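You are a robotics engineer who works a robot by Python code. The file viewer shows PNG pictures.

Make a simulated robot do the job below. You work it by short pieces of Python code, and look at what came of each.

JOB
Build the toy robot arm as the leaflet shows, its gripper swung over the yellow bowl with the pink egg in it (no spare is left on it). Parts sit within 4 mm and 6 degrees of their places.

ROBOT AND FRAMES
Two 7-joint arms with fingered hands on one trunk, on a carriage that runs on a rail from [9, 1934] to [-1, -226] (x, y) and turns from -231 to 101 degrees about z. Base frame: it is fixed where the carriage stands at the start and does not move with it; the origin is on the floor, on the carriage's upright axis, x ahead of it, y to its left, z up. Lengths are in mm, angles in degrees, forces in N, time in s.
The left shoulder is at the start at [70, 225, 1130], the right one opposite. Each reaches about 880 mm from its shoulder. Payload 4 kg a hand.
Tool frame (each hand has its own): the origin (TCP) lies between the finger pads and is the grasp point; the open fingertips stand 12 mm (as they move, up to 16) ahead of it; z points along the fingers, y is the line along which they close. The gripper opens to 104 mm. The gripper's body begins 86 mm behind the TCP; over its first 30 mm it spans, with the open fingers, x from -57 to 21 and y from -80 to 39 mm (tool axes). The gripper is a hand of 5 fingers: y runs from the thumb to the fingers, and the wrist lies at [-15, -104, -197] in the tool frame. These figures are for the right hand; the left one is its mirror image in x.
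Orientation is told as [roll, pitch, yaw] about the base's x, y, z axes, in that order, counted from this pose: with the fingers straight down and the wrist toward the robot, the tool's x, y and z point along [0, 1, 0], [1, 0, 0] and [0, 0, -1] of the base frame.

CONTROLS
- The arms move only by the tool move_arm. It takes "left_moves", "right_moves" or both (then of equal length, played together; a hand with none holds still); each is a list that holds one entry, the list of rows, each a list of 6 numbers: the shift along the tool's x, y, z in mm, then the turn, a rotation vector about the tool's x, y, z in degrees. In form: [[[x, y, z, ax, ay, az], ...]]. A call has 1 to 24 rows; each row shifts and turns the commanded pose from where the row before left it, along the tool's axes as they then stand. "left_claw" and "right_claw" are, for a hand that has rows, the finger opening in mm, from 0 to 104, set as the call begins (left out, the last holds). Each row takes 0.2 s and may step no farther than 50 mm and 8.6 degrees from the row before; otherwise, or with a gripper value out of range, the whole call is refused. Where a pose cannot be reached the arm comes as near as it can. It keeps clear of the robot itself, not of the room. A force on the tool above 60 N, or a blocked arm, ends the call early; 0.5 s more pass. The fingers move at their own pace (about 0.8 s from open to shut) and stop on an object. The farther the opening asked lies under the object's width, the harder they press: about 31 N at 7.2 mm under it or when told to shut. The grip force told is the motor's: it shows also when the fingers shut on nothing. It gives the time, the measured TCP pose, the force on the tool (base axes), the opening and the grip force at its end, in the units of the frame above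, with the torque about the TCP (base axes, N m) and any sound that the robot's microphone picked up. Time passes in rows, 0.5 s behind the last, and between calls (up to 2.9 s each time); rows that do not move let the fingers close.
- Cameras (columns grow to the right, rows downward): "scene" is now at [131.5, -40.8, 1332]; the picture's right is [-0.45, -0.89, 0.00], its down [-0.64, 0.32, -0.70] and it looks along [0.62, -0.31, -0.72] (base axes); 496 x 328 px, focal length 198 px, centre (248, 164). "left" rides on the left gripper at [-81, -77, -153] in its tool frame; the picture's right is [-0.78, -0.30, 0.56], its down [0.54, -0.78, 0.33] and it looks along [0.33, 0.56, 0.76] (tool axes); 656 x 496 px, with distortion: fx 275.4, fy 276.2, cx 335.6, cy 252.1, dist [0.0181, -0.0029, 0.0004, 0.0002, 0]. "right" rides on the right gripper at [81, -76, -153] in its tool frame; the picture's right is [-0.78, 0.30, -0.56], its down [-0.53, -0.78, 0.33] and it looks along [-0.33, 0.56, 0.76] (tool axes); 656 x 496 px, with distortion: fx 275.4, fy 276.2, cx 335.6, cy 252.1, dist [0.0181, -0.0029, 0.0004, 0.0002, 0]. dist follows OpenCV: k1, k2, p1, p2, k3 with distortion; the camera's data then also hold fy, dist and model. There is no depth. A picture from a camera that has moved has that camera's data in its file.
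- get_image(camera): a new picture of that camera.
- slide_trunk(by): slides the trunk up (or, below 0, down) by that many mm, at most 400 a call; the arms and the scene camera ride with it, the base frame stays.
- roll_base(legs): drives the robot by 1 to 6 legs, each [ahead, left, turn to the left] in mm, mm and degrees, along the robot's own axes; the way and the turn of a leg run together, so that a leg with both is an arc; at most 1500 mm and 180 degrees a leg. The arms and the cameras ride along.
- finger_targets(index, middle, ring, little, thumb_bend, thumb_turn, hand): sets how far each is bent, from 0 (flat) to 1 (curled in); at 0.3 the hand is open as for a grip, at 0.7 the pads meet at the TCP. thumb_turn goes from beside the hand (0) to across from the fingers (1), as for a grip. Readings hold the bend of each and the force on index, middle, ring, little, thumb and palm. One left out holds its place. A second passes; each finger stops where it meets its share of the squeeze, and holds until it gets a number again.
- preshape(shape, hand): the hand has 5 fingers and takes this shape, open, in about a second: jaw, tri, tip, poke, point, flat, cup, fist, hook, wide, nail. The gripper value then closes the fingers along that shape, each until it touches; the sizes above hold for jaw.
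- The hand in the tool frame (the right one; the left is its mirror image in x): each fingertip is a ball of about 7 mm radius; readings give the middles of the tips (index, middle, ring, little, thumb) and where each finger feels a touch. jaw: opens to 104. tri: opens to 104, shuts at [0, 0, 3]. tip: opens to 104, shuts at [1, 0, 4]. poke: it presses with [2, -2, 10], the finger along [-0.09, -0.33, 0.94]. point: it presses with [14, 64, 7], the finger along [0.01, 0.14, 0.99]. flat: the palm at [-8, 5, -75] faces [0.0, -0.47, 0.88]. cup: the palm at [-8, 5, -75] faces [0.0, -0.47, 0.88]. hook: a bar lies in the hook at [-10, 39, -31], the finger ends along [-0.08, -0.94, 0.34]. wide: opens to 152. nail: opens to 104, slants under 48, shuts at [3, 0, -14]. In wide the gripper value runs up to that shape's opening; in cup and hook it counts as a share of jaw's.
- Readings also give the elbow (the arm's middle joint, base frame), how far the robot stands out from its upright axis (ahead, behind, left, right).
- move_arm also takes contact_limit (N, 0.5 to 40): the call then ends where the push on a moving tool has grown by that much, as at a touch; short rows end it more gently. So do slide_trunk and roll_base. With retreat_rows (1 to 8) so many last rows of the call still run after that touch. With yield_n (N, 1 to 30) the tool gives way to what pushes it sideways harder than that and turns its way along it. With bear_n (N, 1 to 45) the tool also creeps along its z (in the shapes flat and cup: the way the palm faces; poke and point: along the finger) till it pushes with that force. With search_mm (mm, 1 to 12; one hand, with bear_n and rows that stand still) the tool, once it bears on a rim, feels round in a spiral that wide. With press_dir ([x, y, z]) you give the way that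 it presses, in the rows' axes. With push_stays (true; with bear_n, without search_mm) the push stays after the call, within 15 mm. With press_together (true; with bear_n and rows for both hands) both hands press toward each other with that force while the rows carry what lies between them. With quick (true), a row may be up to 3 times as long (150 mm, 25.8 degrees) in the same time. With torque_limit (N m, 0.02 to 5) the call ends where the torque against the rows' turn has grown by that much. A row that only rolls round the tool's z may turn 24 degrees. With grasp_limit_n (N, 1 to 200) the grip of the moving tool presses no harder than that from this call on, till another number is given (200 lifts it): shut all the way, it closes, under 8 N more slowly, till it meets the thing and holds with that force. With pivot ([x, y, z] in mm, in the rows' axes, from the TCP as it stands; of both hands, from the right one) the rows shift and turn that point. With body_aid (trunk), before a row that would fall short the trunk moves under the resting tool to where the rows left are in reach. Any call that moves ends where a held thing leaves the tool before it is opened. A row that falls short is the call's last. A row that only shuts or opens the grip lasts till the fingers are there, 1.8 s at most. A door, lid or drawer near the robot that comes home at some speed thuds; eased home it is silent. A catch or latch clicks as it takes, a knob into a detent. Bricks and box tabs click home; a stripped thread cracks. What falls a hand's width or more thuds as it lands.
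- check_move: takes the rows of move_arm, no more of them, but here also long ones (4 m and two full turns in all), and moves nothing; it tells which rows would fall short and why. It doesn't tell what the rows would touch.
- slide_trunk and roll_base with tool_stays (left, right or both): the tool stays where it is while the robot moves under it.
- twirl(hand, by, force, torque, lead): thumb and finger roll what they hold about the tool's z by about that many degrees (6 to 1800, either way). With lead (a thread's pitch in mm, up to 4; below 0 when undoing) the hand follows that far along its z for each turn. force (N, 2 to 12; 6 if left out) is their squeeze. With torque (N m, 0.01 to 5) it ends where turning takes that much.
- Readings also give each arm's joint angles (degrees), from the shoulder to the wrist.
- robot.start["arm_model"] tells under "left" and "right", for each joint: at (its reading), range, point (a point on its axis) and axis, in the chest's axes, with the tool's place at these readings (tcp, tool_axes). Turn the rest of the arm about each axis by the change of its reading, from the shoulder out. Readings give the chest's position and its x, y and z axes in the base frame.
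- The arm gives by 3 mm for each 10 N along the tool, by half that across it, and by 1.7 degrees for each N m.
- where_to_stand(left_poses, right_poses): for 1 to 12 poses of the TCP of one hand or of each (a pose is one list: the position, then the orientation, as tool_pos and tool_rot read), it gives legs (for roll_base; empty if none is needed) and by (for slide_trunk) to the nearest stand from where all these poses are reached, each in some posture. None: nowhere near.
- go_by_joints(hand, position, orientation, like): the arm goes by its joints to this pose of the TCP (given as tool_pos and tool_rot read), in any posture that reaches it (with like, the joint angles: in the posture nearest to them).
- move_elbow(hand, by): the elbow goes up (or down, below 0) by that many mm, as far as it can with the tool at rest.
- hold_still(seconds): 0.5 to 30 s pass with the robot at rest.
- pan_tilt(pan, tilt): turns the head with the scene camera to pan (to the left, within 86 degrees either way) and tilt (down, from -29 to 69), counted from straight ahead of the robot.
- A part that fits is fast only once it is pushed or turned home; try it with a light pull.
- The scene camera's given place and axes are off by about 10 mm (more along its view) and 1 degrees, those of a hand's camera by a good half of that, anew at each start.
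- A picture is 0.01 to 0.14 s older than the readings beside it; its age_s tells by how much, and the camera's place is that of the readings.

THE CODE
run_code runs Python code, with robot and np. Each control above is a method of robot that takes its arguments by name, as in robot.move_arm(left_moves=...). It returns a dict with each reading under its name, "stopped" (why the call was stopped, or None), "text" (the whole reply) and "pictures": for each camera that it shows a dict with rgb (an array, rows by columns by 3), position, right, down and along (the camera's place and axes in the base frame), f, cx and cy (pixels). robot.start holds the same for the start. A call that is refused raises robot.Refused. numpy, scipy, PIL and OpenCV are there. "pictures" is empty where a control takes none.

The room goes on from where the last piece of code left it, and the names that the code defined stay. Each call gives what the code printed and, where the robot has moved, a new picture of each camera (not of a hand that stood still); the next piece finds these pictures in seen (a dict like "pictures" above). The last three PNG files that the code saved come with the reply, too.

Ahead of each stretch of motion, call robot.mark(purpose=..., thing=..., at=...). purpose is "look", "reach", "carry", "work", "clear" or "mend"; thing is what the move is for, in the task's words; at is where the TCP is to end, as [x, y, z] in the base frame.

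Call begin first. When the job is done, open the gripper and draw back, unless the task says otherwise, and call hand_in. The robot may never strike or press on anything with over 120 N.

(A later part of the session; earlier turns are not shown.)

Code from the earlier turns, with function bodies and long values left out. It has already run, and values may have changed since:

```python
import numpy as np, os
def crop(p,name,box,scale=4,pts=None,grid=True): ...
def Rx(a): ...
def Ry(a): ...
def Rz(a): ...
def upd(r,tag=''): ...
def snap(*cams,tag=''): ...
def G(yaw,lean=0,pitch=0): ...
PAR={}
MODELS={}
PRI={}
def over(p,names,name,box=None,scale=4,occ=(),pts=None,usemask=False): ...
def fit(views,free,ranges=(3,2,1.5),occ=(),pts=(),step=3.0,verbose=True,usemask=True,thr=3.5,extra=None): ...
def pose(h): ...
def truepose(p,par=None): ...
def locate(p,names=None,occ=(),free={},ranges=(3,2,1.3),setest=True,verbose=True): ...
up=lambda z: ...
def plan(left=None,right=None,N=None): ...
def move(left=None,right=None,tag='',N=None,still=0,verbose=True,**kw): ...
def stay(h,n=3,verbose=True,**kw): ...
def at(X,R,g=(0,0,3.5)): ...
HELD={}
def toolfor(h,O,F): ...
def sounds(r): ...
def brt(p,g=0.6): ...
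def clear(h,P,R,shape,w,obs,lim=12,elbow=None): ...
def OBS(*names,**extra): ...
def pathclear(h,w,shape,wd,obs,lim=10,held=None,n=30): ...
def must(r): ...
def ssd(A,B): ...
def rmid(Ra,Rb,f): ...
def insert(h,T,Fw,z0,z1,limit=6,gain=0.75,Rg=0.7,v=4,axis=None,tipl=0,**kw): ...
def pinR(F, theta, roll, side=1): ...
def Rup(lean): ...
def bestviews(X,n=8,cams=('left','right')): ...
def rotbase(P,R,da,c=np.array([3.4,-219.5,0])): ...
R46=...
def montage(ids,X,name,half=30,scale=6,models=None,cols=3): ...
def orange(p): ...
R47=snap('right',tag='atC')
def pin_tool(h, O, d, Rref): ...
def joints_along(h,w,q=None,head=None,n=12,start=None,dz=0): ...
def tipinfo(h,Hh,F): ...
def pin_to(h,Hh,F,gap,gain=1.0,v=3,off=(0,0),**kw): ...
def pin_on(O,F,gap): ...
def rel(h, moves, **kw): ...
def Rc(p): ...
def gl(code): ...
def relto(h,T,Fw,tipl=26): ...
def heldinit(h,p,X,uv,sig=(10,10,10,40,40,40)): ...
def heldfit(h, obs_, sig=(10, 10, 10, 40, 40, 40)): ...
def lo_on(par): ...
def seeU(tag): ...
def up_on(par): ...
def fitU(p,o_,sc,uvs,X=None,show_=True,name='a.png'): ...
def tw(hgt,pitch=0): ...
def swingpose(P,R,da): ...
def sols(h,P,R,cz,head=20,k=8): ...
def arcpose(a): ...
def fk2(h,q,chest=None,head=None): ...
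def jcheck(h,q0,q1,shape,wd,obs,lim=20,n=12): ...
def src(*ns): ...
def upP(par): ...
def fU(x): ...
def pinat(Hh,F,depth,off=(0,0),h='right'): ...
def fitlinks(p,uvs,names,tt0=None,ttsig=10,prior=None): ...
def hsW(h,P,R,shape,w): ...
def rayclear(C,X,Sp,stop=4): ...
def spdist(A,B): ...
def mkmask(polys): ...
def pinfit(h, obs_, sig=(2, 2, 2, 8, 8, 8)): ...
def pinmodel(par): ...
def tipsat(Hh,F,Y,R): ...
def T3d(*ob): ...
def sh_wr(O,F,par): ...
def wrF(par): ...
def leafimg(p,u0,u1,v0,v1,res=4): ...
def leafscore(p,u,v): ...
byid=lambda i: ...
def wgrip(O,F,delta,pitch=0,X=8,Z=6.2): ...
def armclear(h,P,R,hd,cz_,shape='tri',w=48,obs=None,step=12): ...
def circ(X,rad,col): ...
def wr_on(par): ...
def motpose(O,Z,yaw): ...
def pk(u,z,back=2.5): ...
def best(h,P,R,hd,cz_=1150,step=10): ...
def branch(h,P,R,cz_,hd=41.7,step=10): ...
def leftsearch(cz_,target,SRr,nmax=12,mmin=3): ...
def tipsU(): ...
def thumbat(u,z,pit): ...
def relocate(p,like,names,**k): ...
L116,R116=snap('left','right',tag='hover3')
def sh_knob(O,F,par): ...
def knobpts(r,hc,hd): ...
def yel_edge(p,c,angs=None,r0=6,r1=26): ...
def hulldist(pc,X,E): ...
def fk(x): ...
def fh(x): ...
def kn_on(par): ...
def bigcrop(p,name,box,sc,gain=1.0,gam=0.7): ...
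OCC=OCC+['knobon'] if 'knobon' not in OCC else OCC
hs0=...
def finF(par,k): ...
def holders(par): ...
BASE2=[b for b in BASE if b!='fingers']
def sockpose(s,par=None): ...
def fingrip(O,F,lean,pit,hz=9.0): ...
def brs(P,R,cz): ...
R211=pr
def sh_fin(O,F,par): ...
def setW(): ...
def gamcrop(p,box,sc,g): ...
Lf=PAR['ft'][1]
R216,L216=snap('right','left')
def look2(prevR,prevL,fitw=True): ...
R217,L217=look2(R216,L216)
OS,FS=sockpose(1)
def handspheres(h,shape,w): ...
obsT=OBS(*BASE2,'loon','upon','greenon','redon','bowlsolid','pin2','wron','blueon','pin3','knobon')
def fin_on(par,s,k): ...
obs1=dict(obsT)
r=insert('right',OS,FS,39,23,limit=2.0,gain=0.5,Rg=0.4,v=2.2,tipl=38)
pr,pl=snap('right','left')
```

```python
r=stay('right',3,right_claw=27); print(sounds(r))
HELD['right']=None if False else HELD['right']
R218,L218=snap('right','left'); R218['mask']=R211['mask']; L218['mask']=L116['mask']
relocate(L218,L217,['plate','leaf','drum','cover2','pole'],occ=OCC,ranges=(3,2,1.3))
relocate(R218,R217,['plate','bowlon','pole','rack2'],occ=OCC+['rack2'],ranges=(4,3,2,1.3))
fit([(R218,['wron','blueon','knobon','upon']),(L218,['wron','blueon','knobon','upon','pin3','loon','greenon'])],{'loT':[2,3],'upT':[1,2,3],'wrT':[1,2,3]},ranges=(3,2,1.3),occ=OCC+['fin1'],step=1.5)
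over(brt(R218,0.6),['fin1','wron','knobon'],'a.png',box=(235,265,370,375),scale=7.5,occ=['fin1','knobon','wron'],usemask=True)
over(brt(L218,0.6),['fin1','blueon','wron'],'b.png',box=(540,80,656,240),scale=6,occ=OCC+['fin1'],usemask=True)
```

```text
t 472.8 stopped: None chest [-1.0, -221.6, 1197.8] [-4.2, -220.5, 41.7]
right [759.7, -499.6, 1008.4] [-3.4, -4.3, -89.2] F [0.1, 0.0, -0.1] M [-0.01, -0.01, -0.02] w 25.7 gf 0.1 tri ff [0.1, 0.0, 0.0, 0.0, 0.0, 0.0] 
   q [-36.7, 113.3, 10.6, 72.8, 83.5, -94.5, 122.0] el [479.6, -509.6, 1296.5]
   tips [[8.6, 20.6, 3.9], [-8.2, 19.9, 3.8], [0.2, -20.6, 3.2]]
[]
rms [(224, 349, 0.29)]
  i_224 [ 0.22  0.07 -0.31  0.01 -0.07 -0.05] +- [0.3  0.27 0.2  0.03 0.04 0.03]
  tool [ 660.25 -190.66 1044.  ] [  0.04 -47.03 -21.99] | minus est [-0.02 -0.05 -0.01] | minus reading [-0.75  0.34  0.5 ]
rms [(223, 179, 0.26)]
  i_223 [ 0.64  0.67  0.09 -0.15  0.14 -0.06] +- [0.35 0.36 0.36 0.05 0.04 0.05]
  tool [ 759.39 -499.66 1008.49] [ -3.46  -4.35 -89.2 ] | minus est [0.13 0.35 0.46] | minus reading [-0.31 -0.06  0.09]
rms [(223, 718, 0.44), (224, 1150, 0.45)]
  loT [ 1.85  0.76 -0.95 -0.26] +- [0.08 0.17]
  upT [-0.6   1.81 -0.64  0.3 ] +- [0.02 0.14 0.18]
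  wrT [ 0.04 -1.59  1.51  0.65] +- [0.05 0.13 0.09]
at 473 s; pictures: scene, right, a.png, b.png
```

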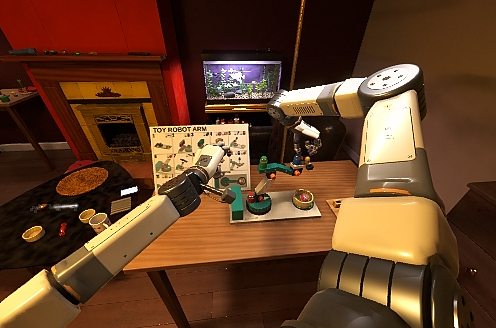

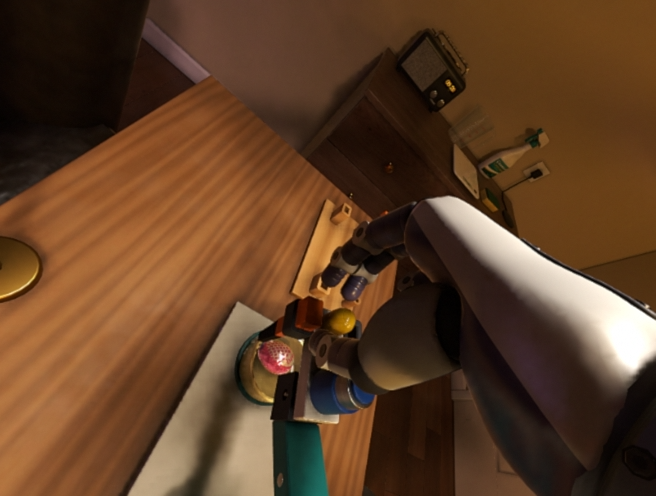

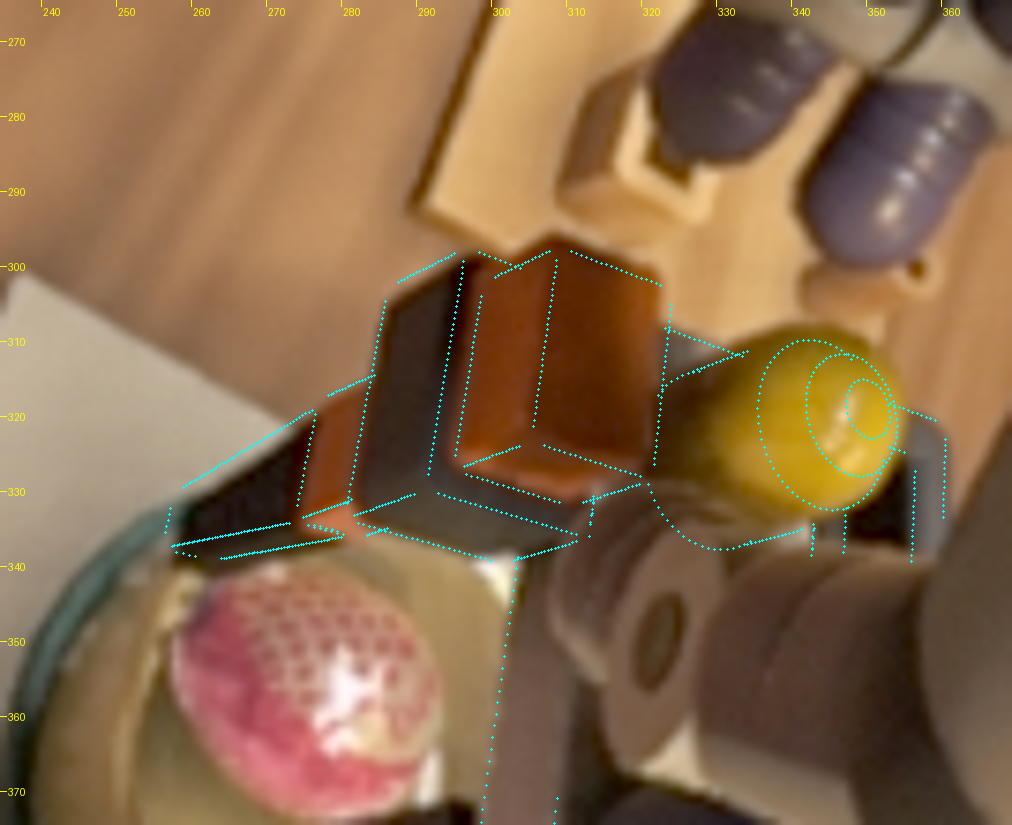

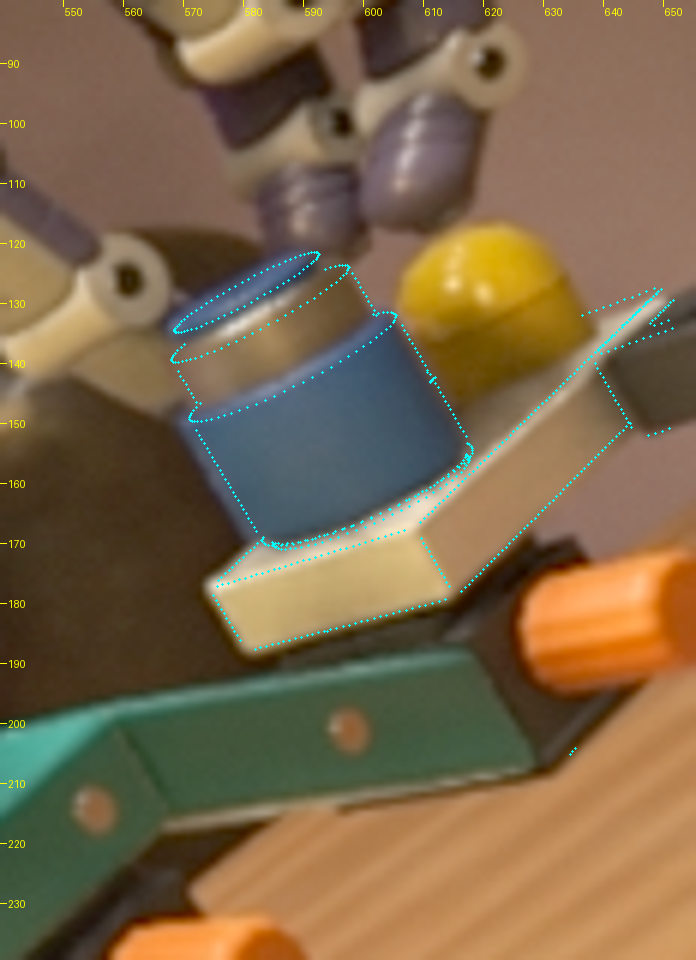

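```python
OS,FS=sockpose(1)
obsT=OBS(*BASE2,'loon','upon','greenon','redon','bowlsolid','pin2','wron','blueon','pin3','knobon'); obs1=dict(obsT); obs1.update(OBS('fin1'))
Rp=FS@G(0,-5,-5); Pp=at(OS+FS[:,2]*(13.1+10.0),Rp,(0,-8,2.7))
w=[(Pp+FS[:,2]*4,Rp,3.5)]
pathclear('right',w,'tri',0,obs1,10,n=10); pathclear('right',w,'tri',26,obs1,10,n=10)
robot.mark(purpose='work',thing='orange finger: press it home',at=[float(x) for x in Pp])
r=must(move(right=w,right_claw=0,grasp_limit_n=14,contact_limit=2.5,still=1))
print(r['right_fingertips'])
P,R=pose('right')
for i in (0,1,4): print(FS.T@(P+R@np.array(r['right_fingertips'][i])-OS))
pr=snap('right'); crop(brt(pr,0.6),'a.png',(245,265,380,375),7.5)
```

```text
path: [(3.6, ('middle', 'knobon'), 0), (5.9, ('thumb', 'fin1'), 9), (7.7, ('index', 'fin1'), 7), (9.2, ('middle', 'fin1'), 7), (9.5, ('thumb', 'knobon'), 9)]
path: [(5.4, ('thumb', 'fin1'), 9), (10.0, ('middle', 'knobon'), 0)]
  (off target by [-1.24  0.96  1.96] 0.4 )
t 475.4 stopped: None chest [-0.9, -221.6, 1197.8] [-4.2, -220.5, 41.7]
right [762.7, -507.8, 1007.2] [-4.9, -4.1, -77.5] F [0.7, -0.1, 0.0] M [-0.02, -0.01, 0.01] w 0.0 gf 13.9 tri ff [0.0, 0.1, 0.1, 0.0, 0.0, 0.0] 
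   q [-29.5, 109.9, 6.5, 77.0, 76.6, -90.9, 112.8] el [465.0, -532.7, 1292.7]
[[9.3, 3.6, 4.6], [-9.8, 3.8, 3.0], [-24.9, -5.2, -65.2], [-36.8, -6.1, -70.2], [0.1, -2.2, 2.0]]
[10.55  8.18 27.38]
[ 10.49 -10.72  30.6 ]
[ 4.48 -0.78 30.23]
at 475 s; pictures: scene, right, a.png
```

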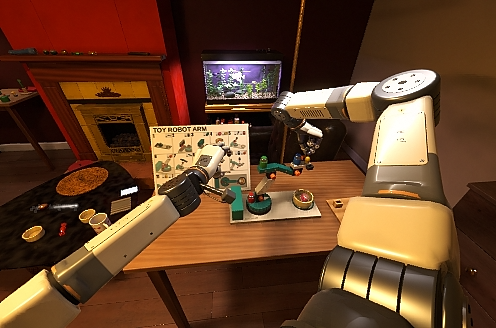

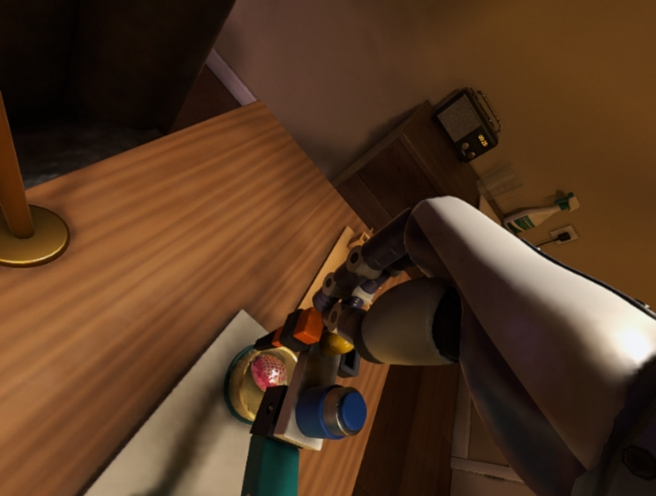

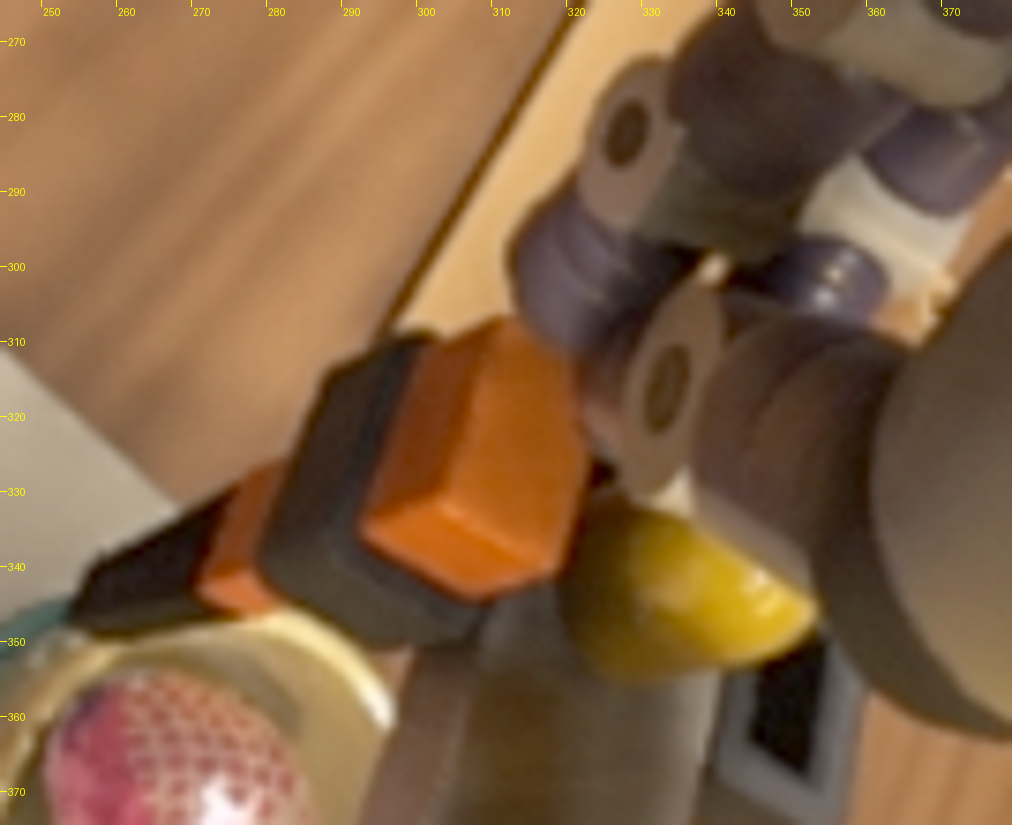

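```python
r=rel('right',[(FS@np.array([-2.5,3.0,-4.5]),2),(FS@np.array([0,0,-4.0]),2),(FS@np.array([3.5,0.8,-10.0]),8)],contact_limit=10)
print(r.get('right_touch'))
P,R=pose('right')
for i in (0,1,4): print(FS.T@(P+R@np.array(r['right_fingertips'][i])-OS))
pr,pl=snap('right','left'); crop(brt(pr,0.6),'a.png',(245,265,380,375),7.5); crop(brt(pl,0.6),'b.png',(456,80,656,380),3.5)
```

```text
>> []
t 478.0 stopped: None chest [-3.5, -220.8, 1197.1] [-4.2, -220.5, 41.7]
right [767.9, -506.3, 991.6] [-4.7, -4.2, -77.5] F [0.3, 0.2, 8.4] M [0.03, -0.04, 0.01] w 0.0 gf 13.9 tri ff [0.1, 0.0, 0.0, 0.0, 21.3, 0.0] 
   q [-33.8, 110.3, 8.1, 75.7, 77.2, -88.6, 113.7] el [473.2, -526.9, 1286.7]
   tips [9.3, 3.6, 4.6] [-0.7, -2.0, 1.8]
[None, None, None, None, [1.5, -1.4, 5.3]]
[10.48 13.61 11.82]
[10.42 -5.3  14.97]
[ 4.59  3.86 14.9 ]
at 478 s; pictures: scene, right, a.png, b.png
```

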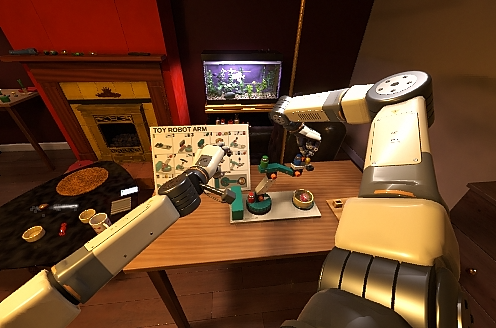

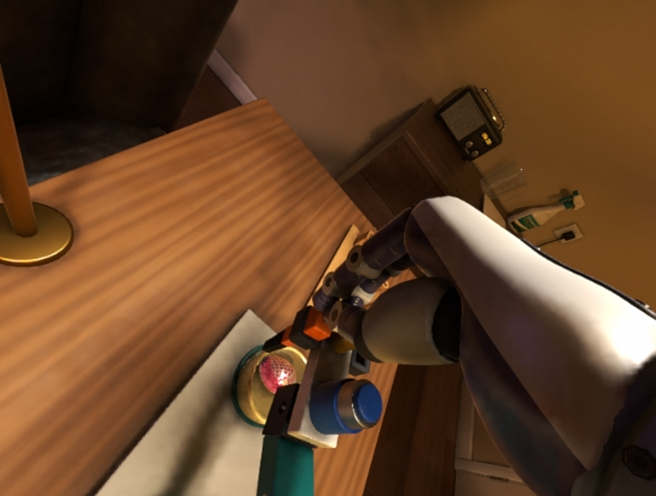

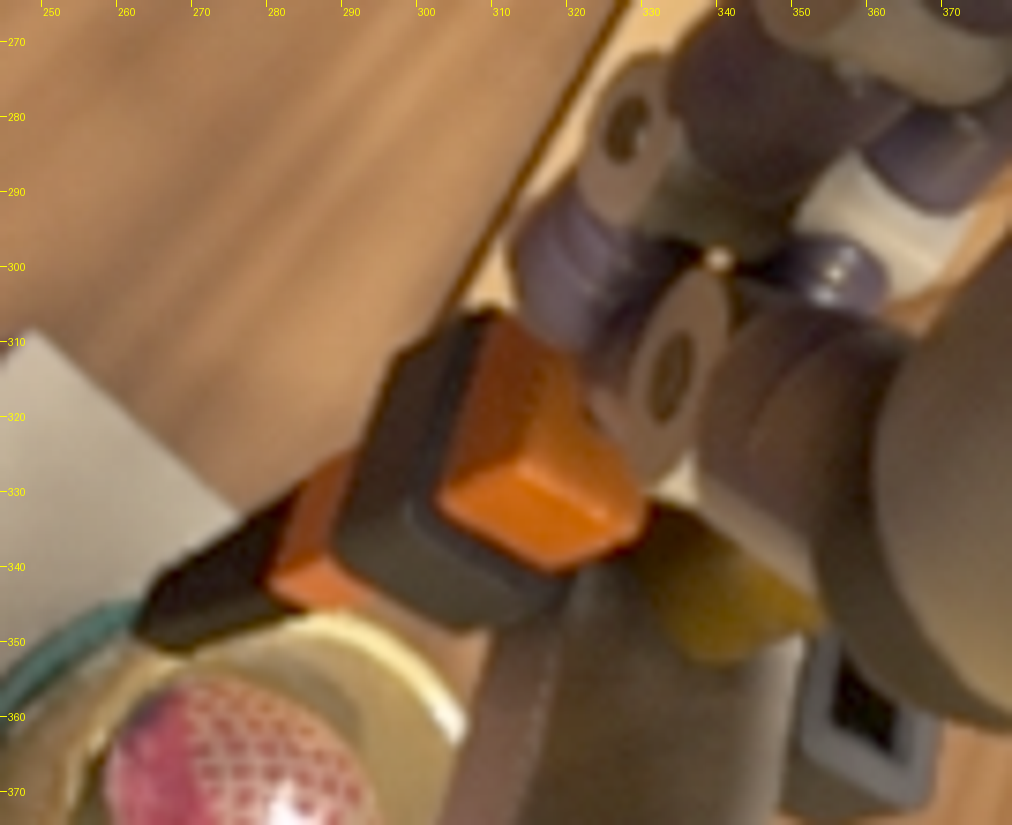

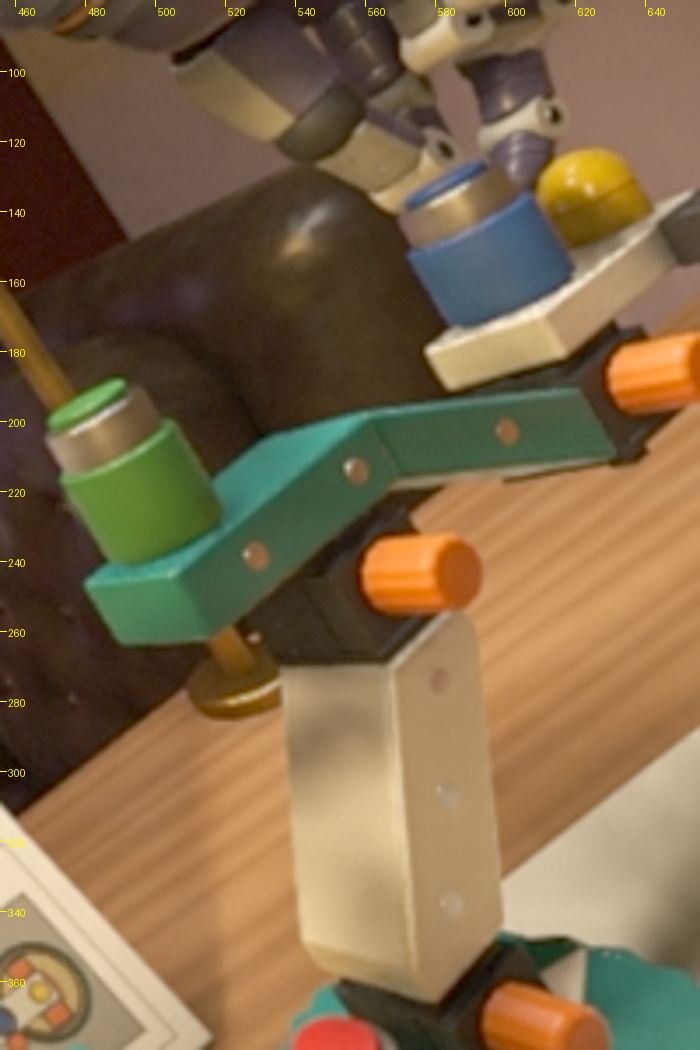

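```python
r=rel('right',[(FS@np.array([2.0,0.5,-5.0]),4)],contact_limit=4)
print(r.get('right_touch'))
pr,pl=snap('right','left'); crop(brt(pr,0.6),'a.png',(245,265,380,375),7.5); crop(brt(pl,0.6),'b.png',(456,80,656,380),3.5)
```

```text
>> ["stopped in row 4 (right hand): the force on the tool changed by as much as was asked; the commanded pose now lies on the row's line, as far along as the tool got"]
t 479.6 stopped: stopped in row 4 (right hand): the force on the tool changed by as much as was asked; the commanded pose now lies on the row's line, as far along as the tool got chest [-3.5, -220.8, 1197.0] [-4.2, -220.6, 41.7]
right [768.9, -507.0, 990.9] [-4.7, -4.1, -77.5] F [0.5, 2.0, 6.5] M [0.03, -0.04, 0.03] w 0.0 gf 14.1 tri ff [0.0, 0.0, 0.0, 0.0, 19.1, 0.0] 
   q [-34.4, 110.5, 8.4, 75.2, 77.5, -88.4, 113.4] el [474.1, -525.9, 1287.2]
   tips [9.3, 3.6, 4.6] [-0.7, -2.0, 1.8]
[None, None, None, None, [0.8, 0.1, 5.6]]
at 480 s; pictures: scene, a.png, b.png
```

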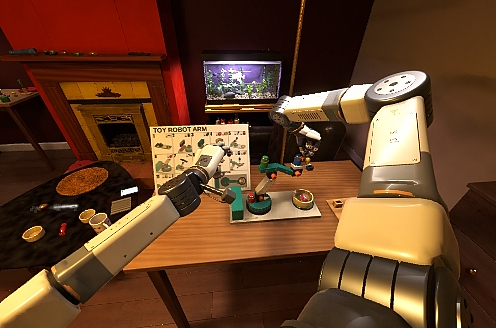

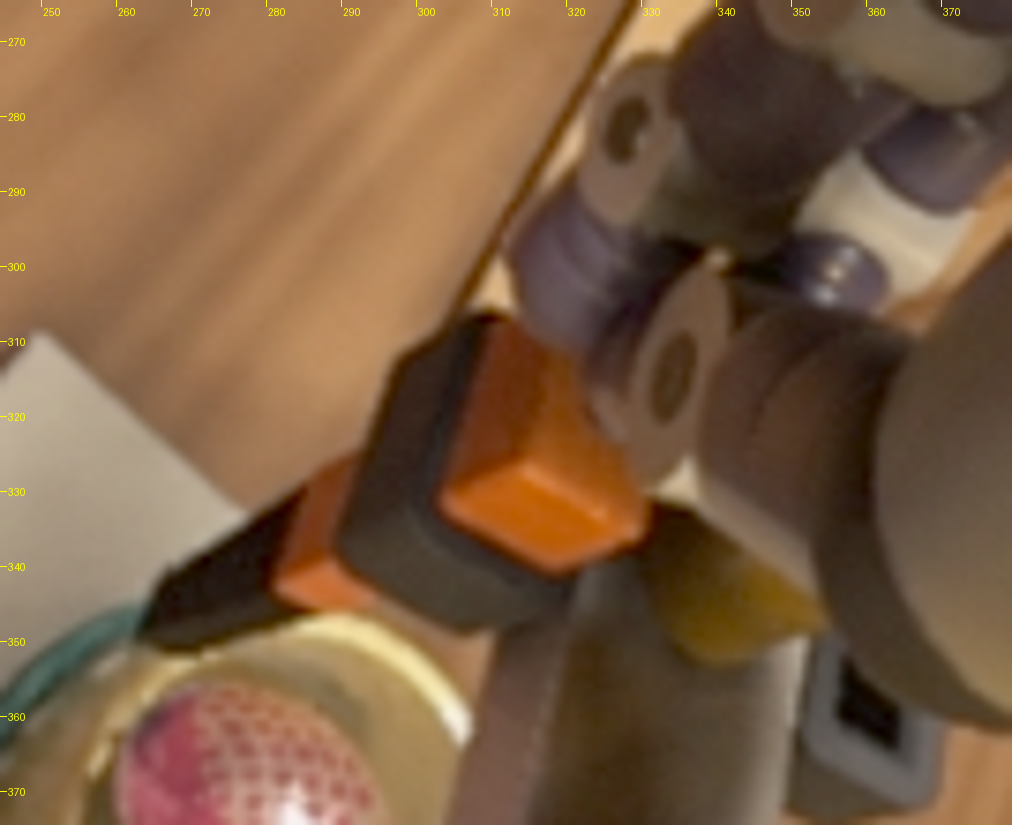

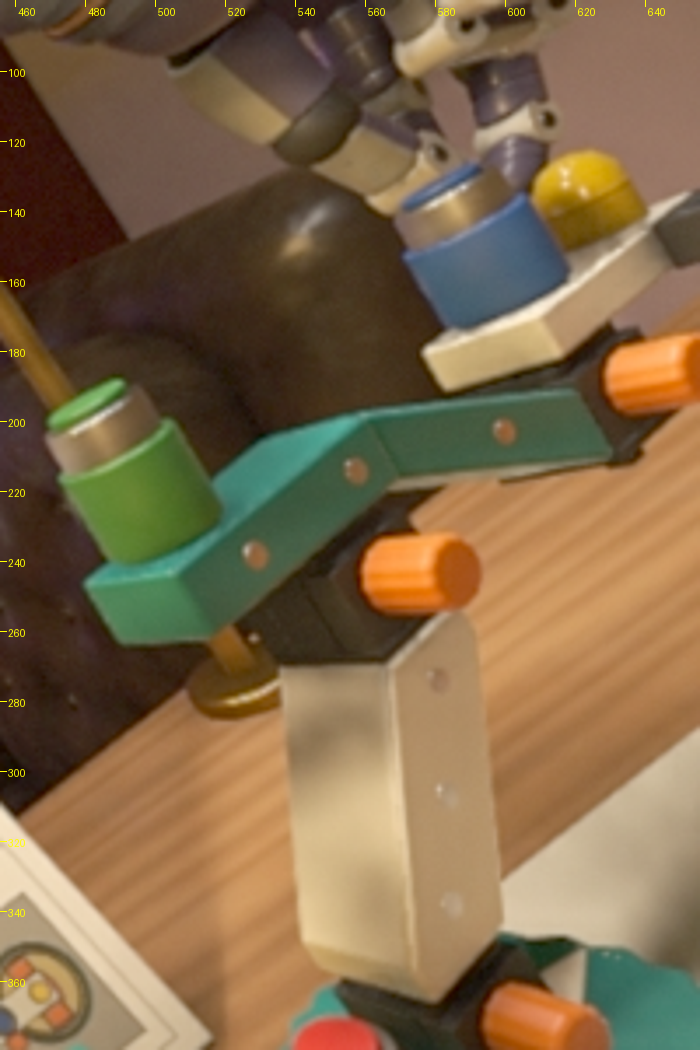

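```python
print({k:np.round(v[0],1).tolist() for k,v in handspheres('right','tip',18).items()})
OS2,FS2=sockpose(-1)
def fingrip2(O,F,lean,pit,hz=8.5):
    R=F@G(0,lean,pit); return at(O+F[:,2]*hz,R,(0.6,0,3.3)),R
for lean in (0,6,12):
  for pit in (-3,0,4):
    P,R=fingrip2(OS2,FS2,lean,pit); print(lean,pit,clear('right',P,R,'tip',18,obs1,10),clear('right',P,R,'tip',30,obs1,8))
OB_,FB_=finF(PAR,'fB'); PgB,RgB=fingrip2(OB_,Rz(-87.5),7,1)
obsF=dict(obs1); obsF.update(OBS('finB','fhold'))
P,R=pose('right')
wB=[(P+np.array([0,0,30.]),R,14,16),(np.array([735,-580,1050.]),rmid(R,RgB,0.3),32,50),(np.array([645,-760,990.]),rmid(R,RgB,0.9),38,50),(PgB+up(28),RgB,22)]
pathclear('right',wB,'tri',38,obsF,30,n=50)
joints_along('right',wB+[(PgB,RgB,10)],n=8); print(len(plan(None,wB)['right']))
print(clear('right',PgB+up(28),RgB,'tip',104,obsF,40))
```

```text
{'index': [1.0, 16.3, 4.0, 7.0], 'middle': [-11.0, -7.0, -52.0, 7.0], 'ring': [-25.0, -7.0, -54.0, 7.0], 'little': [-36.0, -7.0, -61.0, 7.0], 'thumb': [0.0, -17.3, 2.5, 8.3], 'palm': [9.0, 20.0, -88.0, 15.0], 'wrist': [-15.0, -66.0, -146.0, 36.0], 'cam': [85.0, -84.0, -164.0, 22.0]}
0 -3 [(1.8, 'thumb', 'wron'), (2.7, 'index', 'wron'), (5.8, 'thumb', 'blueon')] [(3.7, 'thumb', 'blueon'), (4.3, 'thumb', 'wron'), (6.6, 'index', 'wron')]
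0 0 [(1.9, 'index', 'wron'), (2.6, 'thumb', 'wron'), (6.7, 'thumb', 'blueon')] [(4.7, 'thumb', 'blueon'), (5.1, 'thumb', 'wron'), (5.9, 'index', 'wron')]
0 4 [(0.9, 'index', 'wron'), (3.6, 'thumb', 'wron'), (8.1, 'thumb', 'blueon')] [(4.9, 'index', 'wron'), (6.1, 'thumb', 'blueon'), (6.2, 'thumb', 'wron')]
6 -3 [(1.7, 'thumb', 'wron'), (2.7, 'index', 'wron'), (7.7, 'thumb', 'blueon')] [(4.2, 'thumb', 'wron'), (5.5, 'thumb', 'blueon'), (6.7, 'index', 'wron')]
6 0 [(1.9, 'index', 'wron'), (2.5, 'thumb', 'wron'), (8.7, 'thumb', 'blueon')] [(5.1, 'thumb', 'wron'), (5.9, 'index', 'wron'), (6.5, 'thumb', 'blueon')]
6 4 [(0.9, 'index', 'wron'), (3.5, 'thumb', 'wron')] [(4.9, 'index', 'wron'), (6.3, 'thumb', 'wron')]
12 -3 [(1.7, 'thumb', 'wron'), (2.7, 'index', 'wron'), (9.4, 'thumb', 'blueon')] [(4.1, 'thumb', 'wron'), (6.7, 'index', 'wron'), (7.3, 'thumb', 'blueon')]
12 0 [(2.0, 'index', 'wron'), (2.4, 'thumb', 'wron')] [(5.1, 'thumb', 'wron'), (5.9, 'index', 'wron')]
12 4 [(1.0, 'index', 'wron'), (3.4, 'thumb', 'wron')] [(5.0, 'index', 'wron'), (6.4, 'thumb', 'wron')]
path: [(2.1, ('thumb', 'fin1'), 0), (7.5, ('thumb', 'wron'), 0), (11.7, ('thumb', 'blueon'), 0), (17.0, ('thumb', 'knobon'), 0), (18.3, ('middle', 'fin1'), 0), (19.0, ('index', 'fin1'), 0), (20.5, ('middle', 'finB'), 49), (20.7, ('index', 'wron'), 0), (21.3, ('middle', 'wron'), 0), (21.9, ('index', 'finB'), 49), (22.2, ('thumb', 'finB'), 49), (24.1, ('middle', 'knobon'), 0), (27.5, ('thumb', 'upon'), 0), (28.3, ('ring', 'knobon'), 0)]
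[ 769. -508. 1012.] [-30. 111.   6.  75.  77. -90. 112.] [ 468. -526. 1294.] 548
[ 744. -561. 1041.] [ -5. 114. -21.  81.  81. -85. 111.] [ 428. -557. 1328.] 529
[ 705. -640. 1030.] [ 11. 121. -48.  86.  86. -71. 112.] [ 384. -577. 1359.] 511
[ 665. -721. 1003.] [ 20. 124. -68.  86.  87. -57. 111.] [ 353. -595. 1365.] 509
[ 639. -773.  962.] [ 24. 122. -81.  83.  87. -46. 111.] [ 348. -608. 1349.] 520
[ 628. -798.  916.] [ 23. 118. -88.  80.  87. -38. 114.] [ 364. -610. 1326.] 533
[ 625. -805.  889.] [ 23. 114. -90.  77.  87. -35. 116.] [ 375. -611. 1310.] 540
[ 625. -805.  876.] [ 22. 113. -91.  77.  86. -34. 117.] [ 380. -611. 1302.] 543
16
[]
at 480 s; pictures: none, as the robot has not moved
```

```python
PgB,RgB=fingrip2(OB_,Rz(-87.5),7,-1)
wB[-1]=(PgB+up(30),RgB,22)
robot.mark(purpose='reach',thing='orange finger',at=[float(x) for x in PgB])
r=must(move(right=wB))
r=robot.preshape(shape='tip',hand='right'); upd(r); print(r['right_fingertips'])
R220,L220=snap('right','left'); R220['mask']=R46['mask']; L220['mask']=L116['mask']
over(brt(R220,0.6),['rack2','finB','fhold','tabletop'],'a.png',box=(200,240,400,460),scale=5,occ=['finB','fhold'],usemask=True)
crop(brt(L220,0.6),'b.png',(456,80,656,380),3.5)
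```

```text
(off target by [-1.42 -2.36 -2.2 ] 0.6 )
t 483.2 stopped: None chest [-0.7, -221.6, 1199.9] [-4.2, -220.6, 41.7]
right [623.5, -807.6, 904.0] [6.6, -1.2, -87.3] F [-0.3, -0.5, 0.9] M [0.02, -0.01, 0.0] w 0.0 gf 13.9 tri ff [0.0, 0.0, 0.0, 0.0, 0.0, 0.0] 
   q [33.5, 116.3, -92.7, 80.1, 77.5, -42.7, 117.6] el [352.3, -631.5, 1307.9]
[[2.3, 52.1, 5.4], [-8.7, -4.4, -44.5], [-25.4, -7.1, -58.7], [-37.0, -7.8, -64.6], [0.7, -54.6, 2.6]]
at 484 s; pictures: scene, right, a.png, b.png
```

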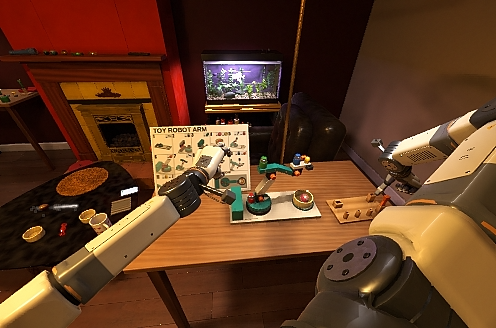

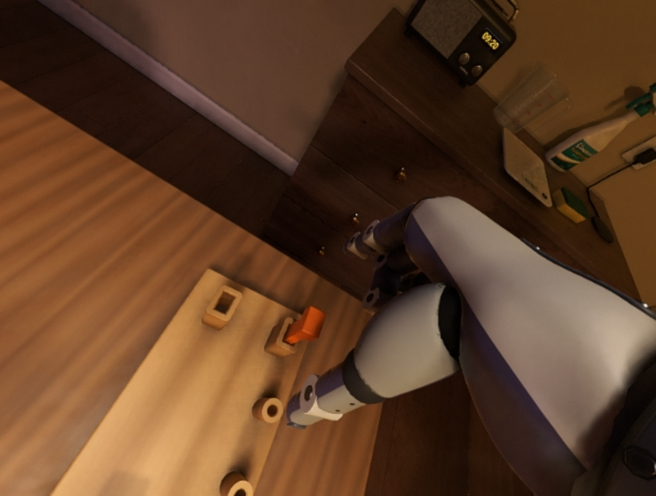

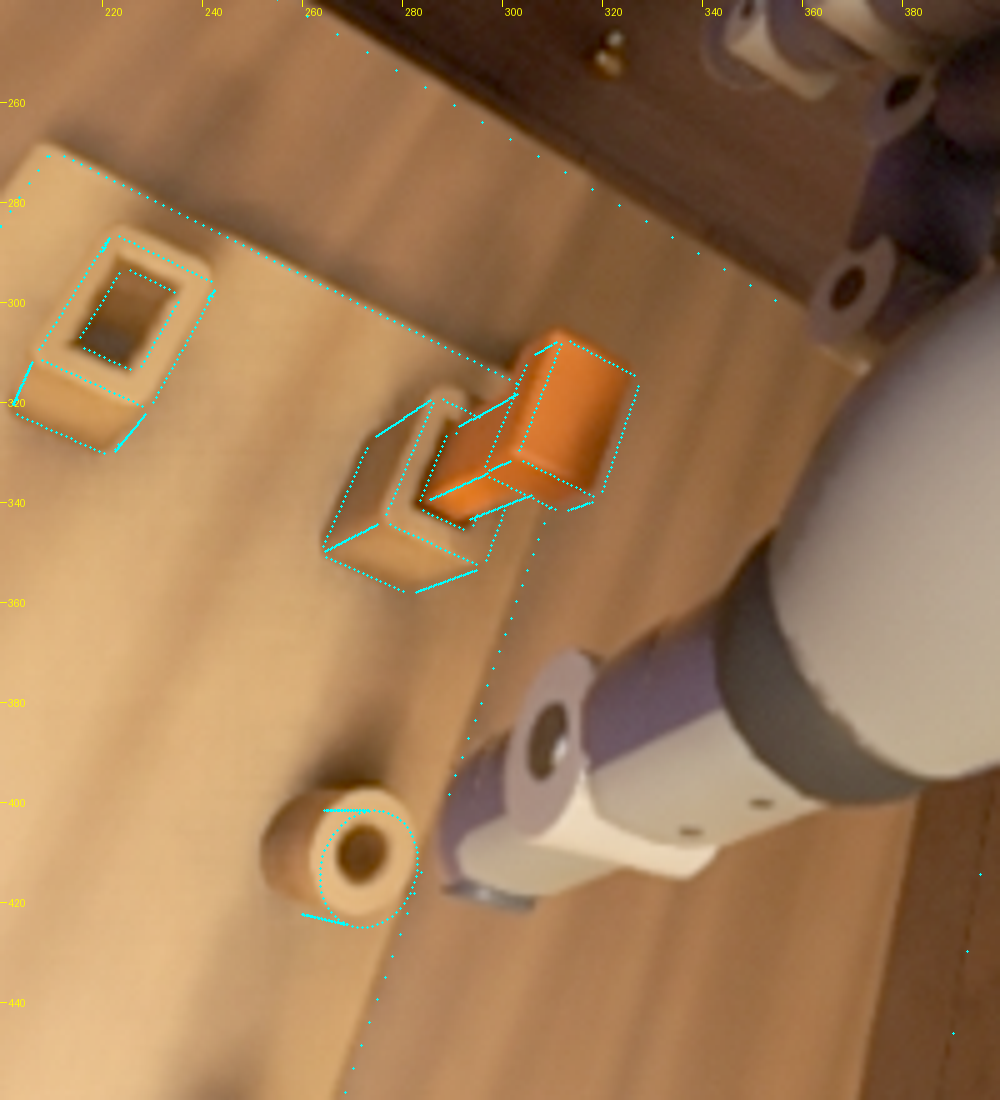

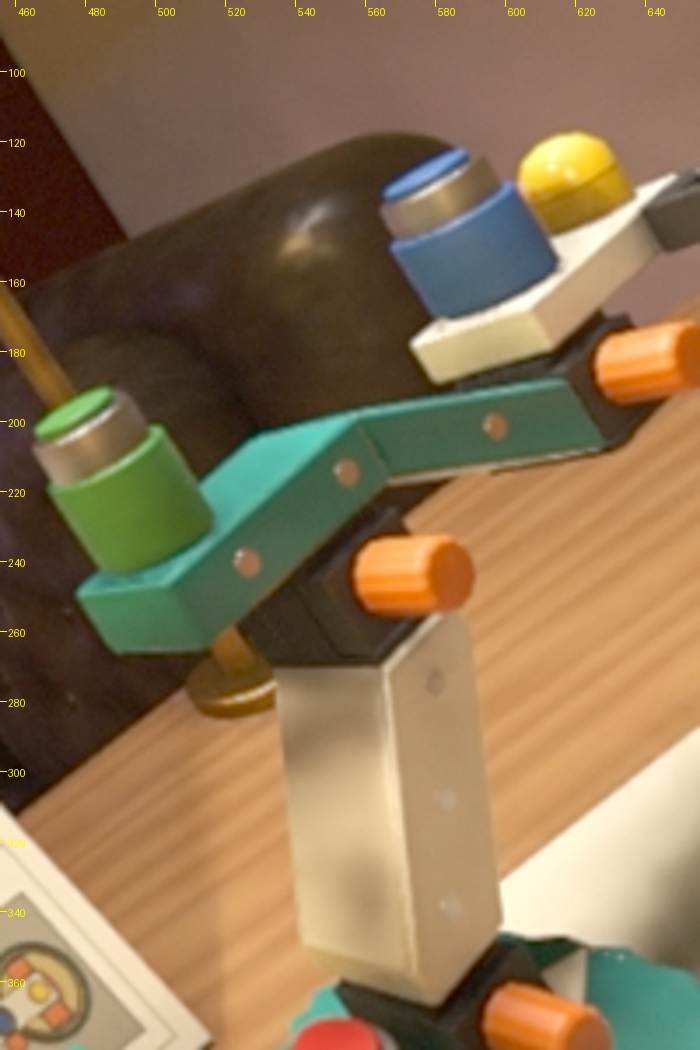

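```python
locate(R220,['rack2','fhold','tabletop'],occ=['finB','fhold','rack2'],ranges=(4,3,2,1.3))
fit([(byid(i),['finB']) for i in (70,71,72)]+[(R220,['finB','fhold','rack2'])],{'fB':None,'i_%d'%R220['id']:None},ranges=(2,1.3),occ=['finB','fhold'],step=1.5)
locate(R220,['rack2','fhold','finB'],occ=['finB','fhold','rack2'],ranges=(2,1.3))
OB_,FB_=finF(PAR,'fB'); RgB=Rz(PAR['fB'][3])@G(0,7,-1); PgB=at(OB_+up(8.0),RgB,(0.7,-0.3,3.3))
r=must(move(right=[(PgB+up(14),RgB,6,0),(PgB+up(5),RgB,6,0),(PgB,RgB,3)],right_claw=33,contact_limit=3))
R221=snap('right'); R221['mask']=R47['mask']
relocate(R221,R220,['rack2','fhold','finB'],occ=['finB','fhold','rack2'],ranges=(3,2,1.3))
P,R=truepose(R221); print(R.T@(OB_+up(8)-P), r['right_fingertips'])
over(brt(R221,0.6),['rack2','finB','fhold'],'a.png',box=(240,240,380,380),scale=7,occ=['finB','fhold'],usemask=True)
```

```text
rms [(230, 285, 0.5)]
  i_230 [ 0.04  1.62  0.88 -0.24  0.01 -0.33] +- [0.28 0.26 0.2  0.05 0.06 0.03]
  tool [ 623.59 -807.12  902.91] [  6.31  -1.01 -87.25] | minus est [ 0.19  0.38 -1.19] | minus reading [ 0.19  0.38 -1.19]
rms [(70, 121, 0.39), (71, 171, 0.31), (72, 176, 0.28), (230, 426, 0.5)]
  fB [ 625.89 -805.03  864.57  -87.54   -1.4     0.19] +- [0.05 0.14 0.15 0.25 0.41 0.14]
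  i_230 [ 0.49  1.43 -0.41 -0.16 -0.02 -0.3 ] +- [0.25 0.26 0.22 0.06 0.06 0.04]
rms [(230, 251, 0.49)]
  i_230 [ 0.44  1.49  0.15 -0.07  0.03 -0.28] +- [0.25 0.25 0.25 0.06 0.06 0.04]
  tool [ 623.71 -807.38  903.86] [  6.36  -1.17 -87.21] | minus est [ 0.12 -0.26  0.95] | minus reading [ 0.31  0.12 -0.24]
t 486.1 stopped: None chest [-0.8, -221.6, 1199.9] [-4.2, -220.5, 41.7]
right [625.2, -805.6, 875.8] [7.2, -0.7, -88.0] F [0.4, 0.4, 0.3] M [-0.01, 0.01, 0.0] w 34.8 gf 0.2 tip ff [0.0, 0.0, 0.0, 0.1, 0.1, 0.0] 
   q [33.5, 112.7, -95.3, 78.1, 76.2, -40.5, 121.4] el [364.2, -627.3, 1292.8]
rms [(232, 268, 0.44)]
  i_232 [ 1.6   0.47 -0.91 -0.01  0.12 -0.09] +- [0.23 0.24 0.21 0.06 0.06 0.05]
  tool [ 625.97 -805.38  876.55] [  7.08  -0.88 -88.  ] | minus est [1.01 0.05 0.77] | minus reading [0.77 0.22 0.75]
[-0.56 -0.42  3.93] [[1.5, 22.9, 4.4], [-8.6, -4.8, -47.7], [-24.9, -6.8, -56.2], [-35.5, -8.0, -61.7], [-0.2, -25.2, 3.1]]
at 486 s; pictures: scene, right, a.png
```

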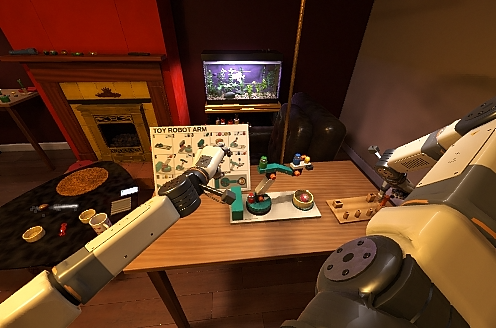

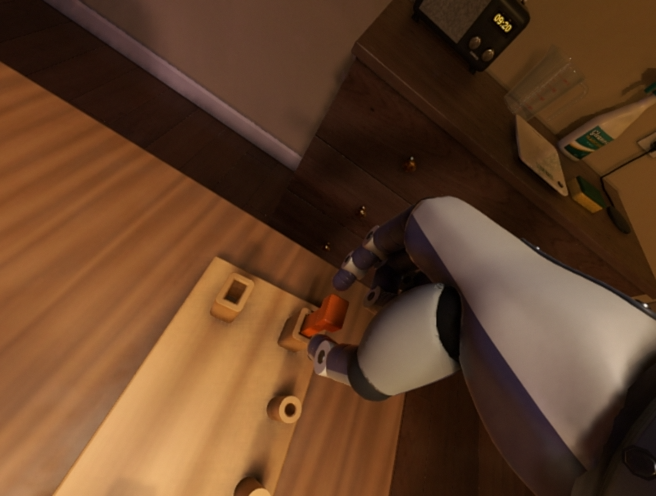

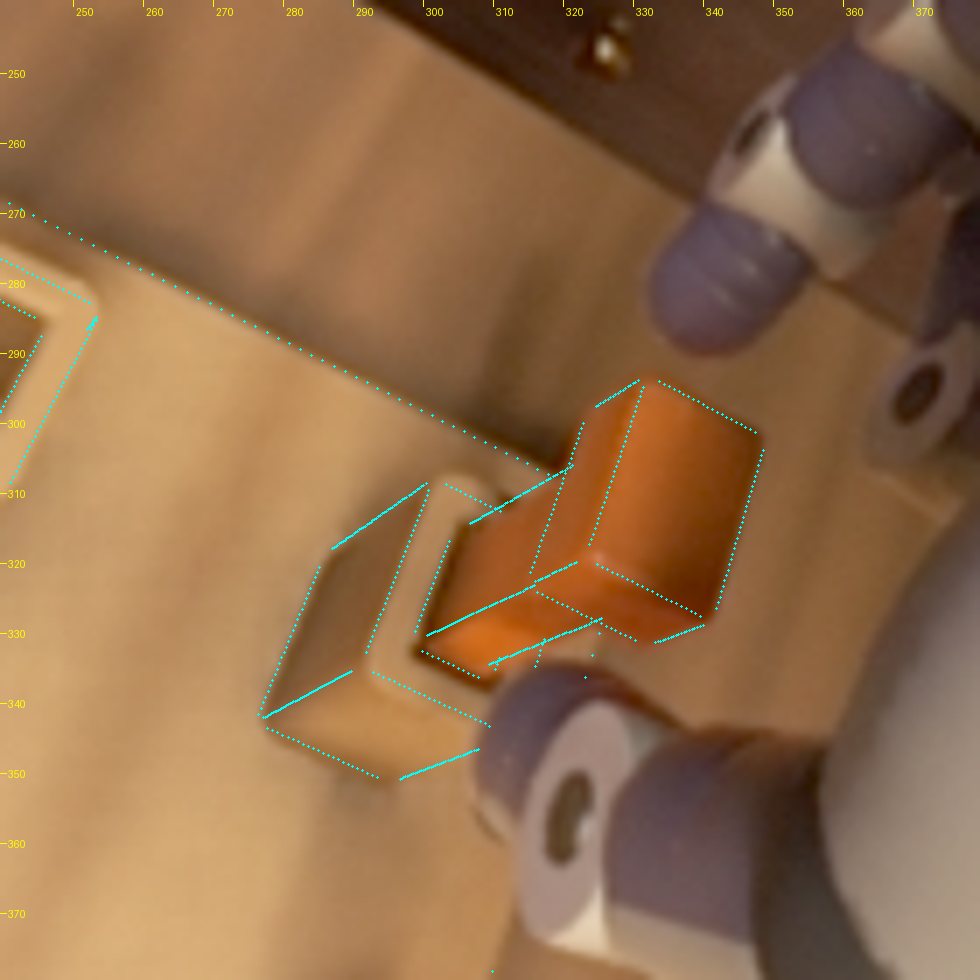

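```python
r=stay('right',4,right_claw=0,grasp_limit_n=13)
print(r['right_fingertips'],r.get('right_touch'))
assert 12<r['right_grip_width']<22 and r['right_finger forces'][0]>4
robot.mark(purpose='carry',thing='orange finger',at=[float(x) for x in OS2+up(13)])
P,R=pose('right')
r=must(move(right=[(P+up(12),R,4,0),(P+up(52),R,5)],contact_limit=4))
print(r['right_fingertips'],r.get('right_touch'))
R222=snap('right')
crop(brt(R222,0.6),'a.png',(240,250,380,380),7.5)
```

```text
t 488.1 stopped: None chest [-0.7, -221.7, 1199.9] [-4.2, -220.5, 41.7]
right [625.2, -805.8, 875.9] [7.2, -0.7, -88.0] F [0.2, -0.2, 0.1] M [0.01, -0.01, -0.01] w 16.7 gf 13.3 tip ff [11.2, 0.1, 0.0, 0.1, 11.4, 0.1] 
   q [33.5, 112.7, -95.3, 78.1, 76.2, -40.5, 121.3] el [364.2, -627.3, 1292.8]
   tips [[1.2, 14.4, 4.5], [-7.7, -3.7, -54.2], [-0.1, -15.1, 2.7]]
[[1.2, 14.4, 4.5], [-7.7, -3.7, -54.2], [-24.9, -8.0, -61.4], [-35.8, -7.4, -68.2], [-0.1, -15.1, 2.7]] [[1.5, 9.8, 3.7], None, None, None, [1.1, -9.8, 3.4]]
t 490.9 stopped: None chest [-0.7, -221.7, 1199.9] [-4.2, -220.5, 41.7]
right [625.4, -805.8, 927.1] [7.2, -0.7, -88.0] F [0.0, 0.3, 0.4] M [0.03, -0.02, -0.01] w 16.8 gf 12.7 tip ff [11.3, 0.0, 0.0, 0.1, 11.4, 0.0] 
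   q [33.5, 118.9, -90.3, 81.3, 79.3, -44.6, 115.5] el [344.7, -628.7, 1320.9]
[[1.2, 14.4, 4.5], [-7.5, -2.1, -59.5], [-25.5, -4.3, -66.4], [-36.5, -6.1, -69.6], [0.7, -14.8, 3.0]] [[0.9, 10.5, 4.5], None, None, None, [0.9, -10.3, 3.2]]
at 491 s; pictures: scene, right, a.png
```

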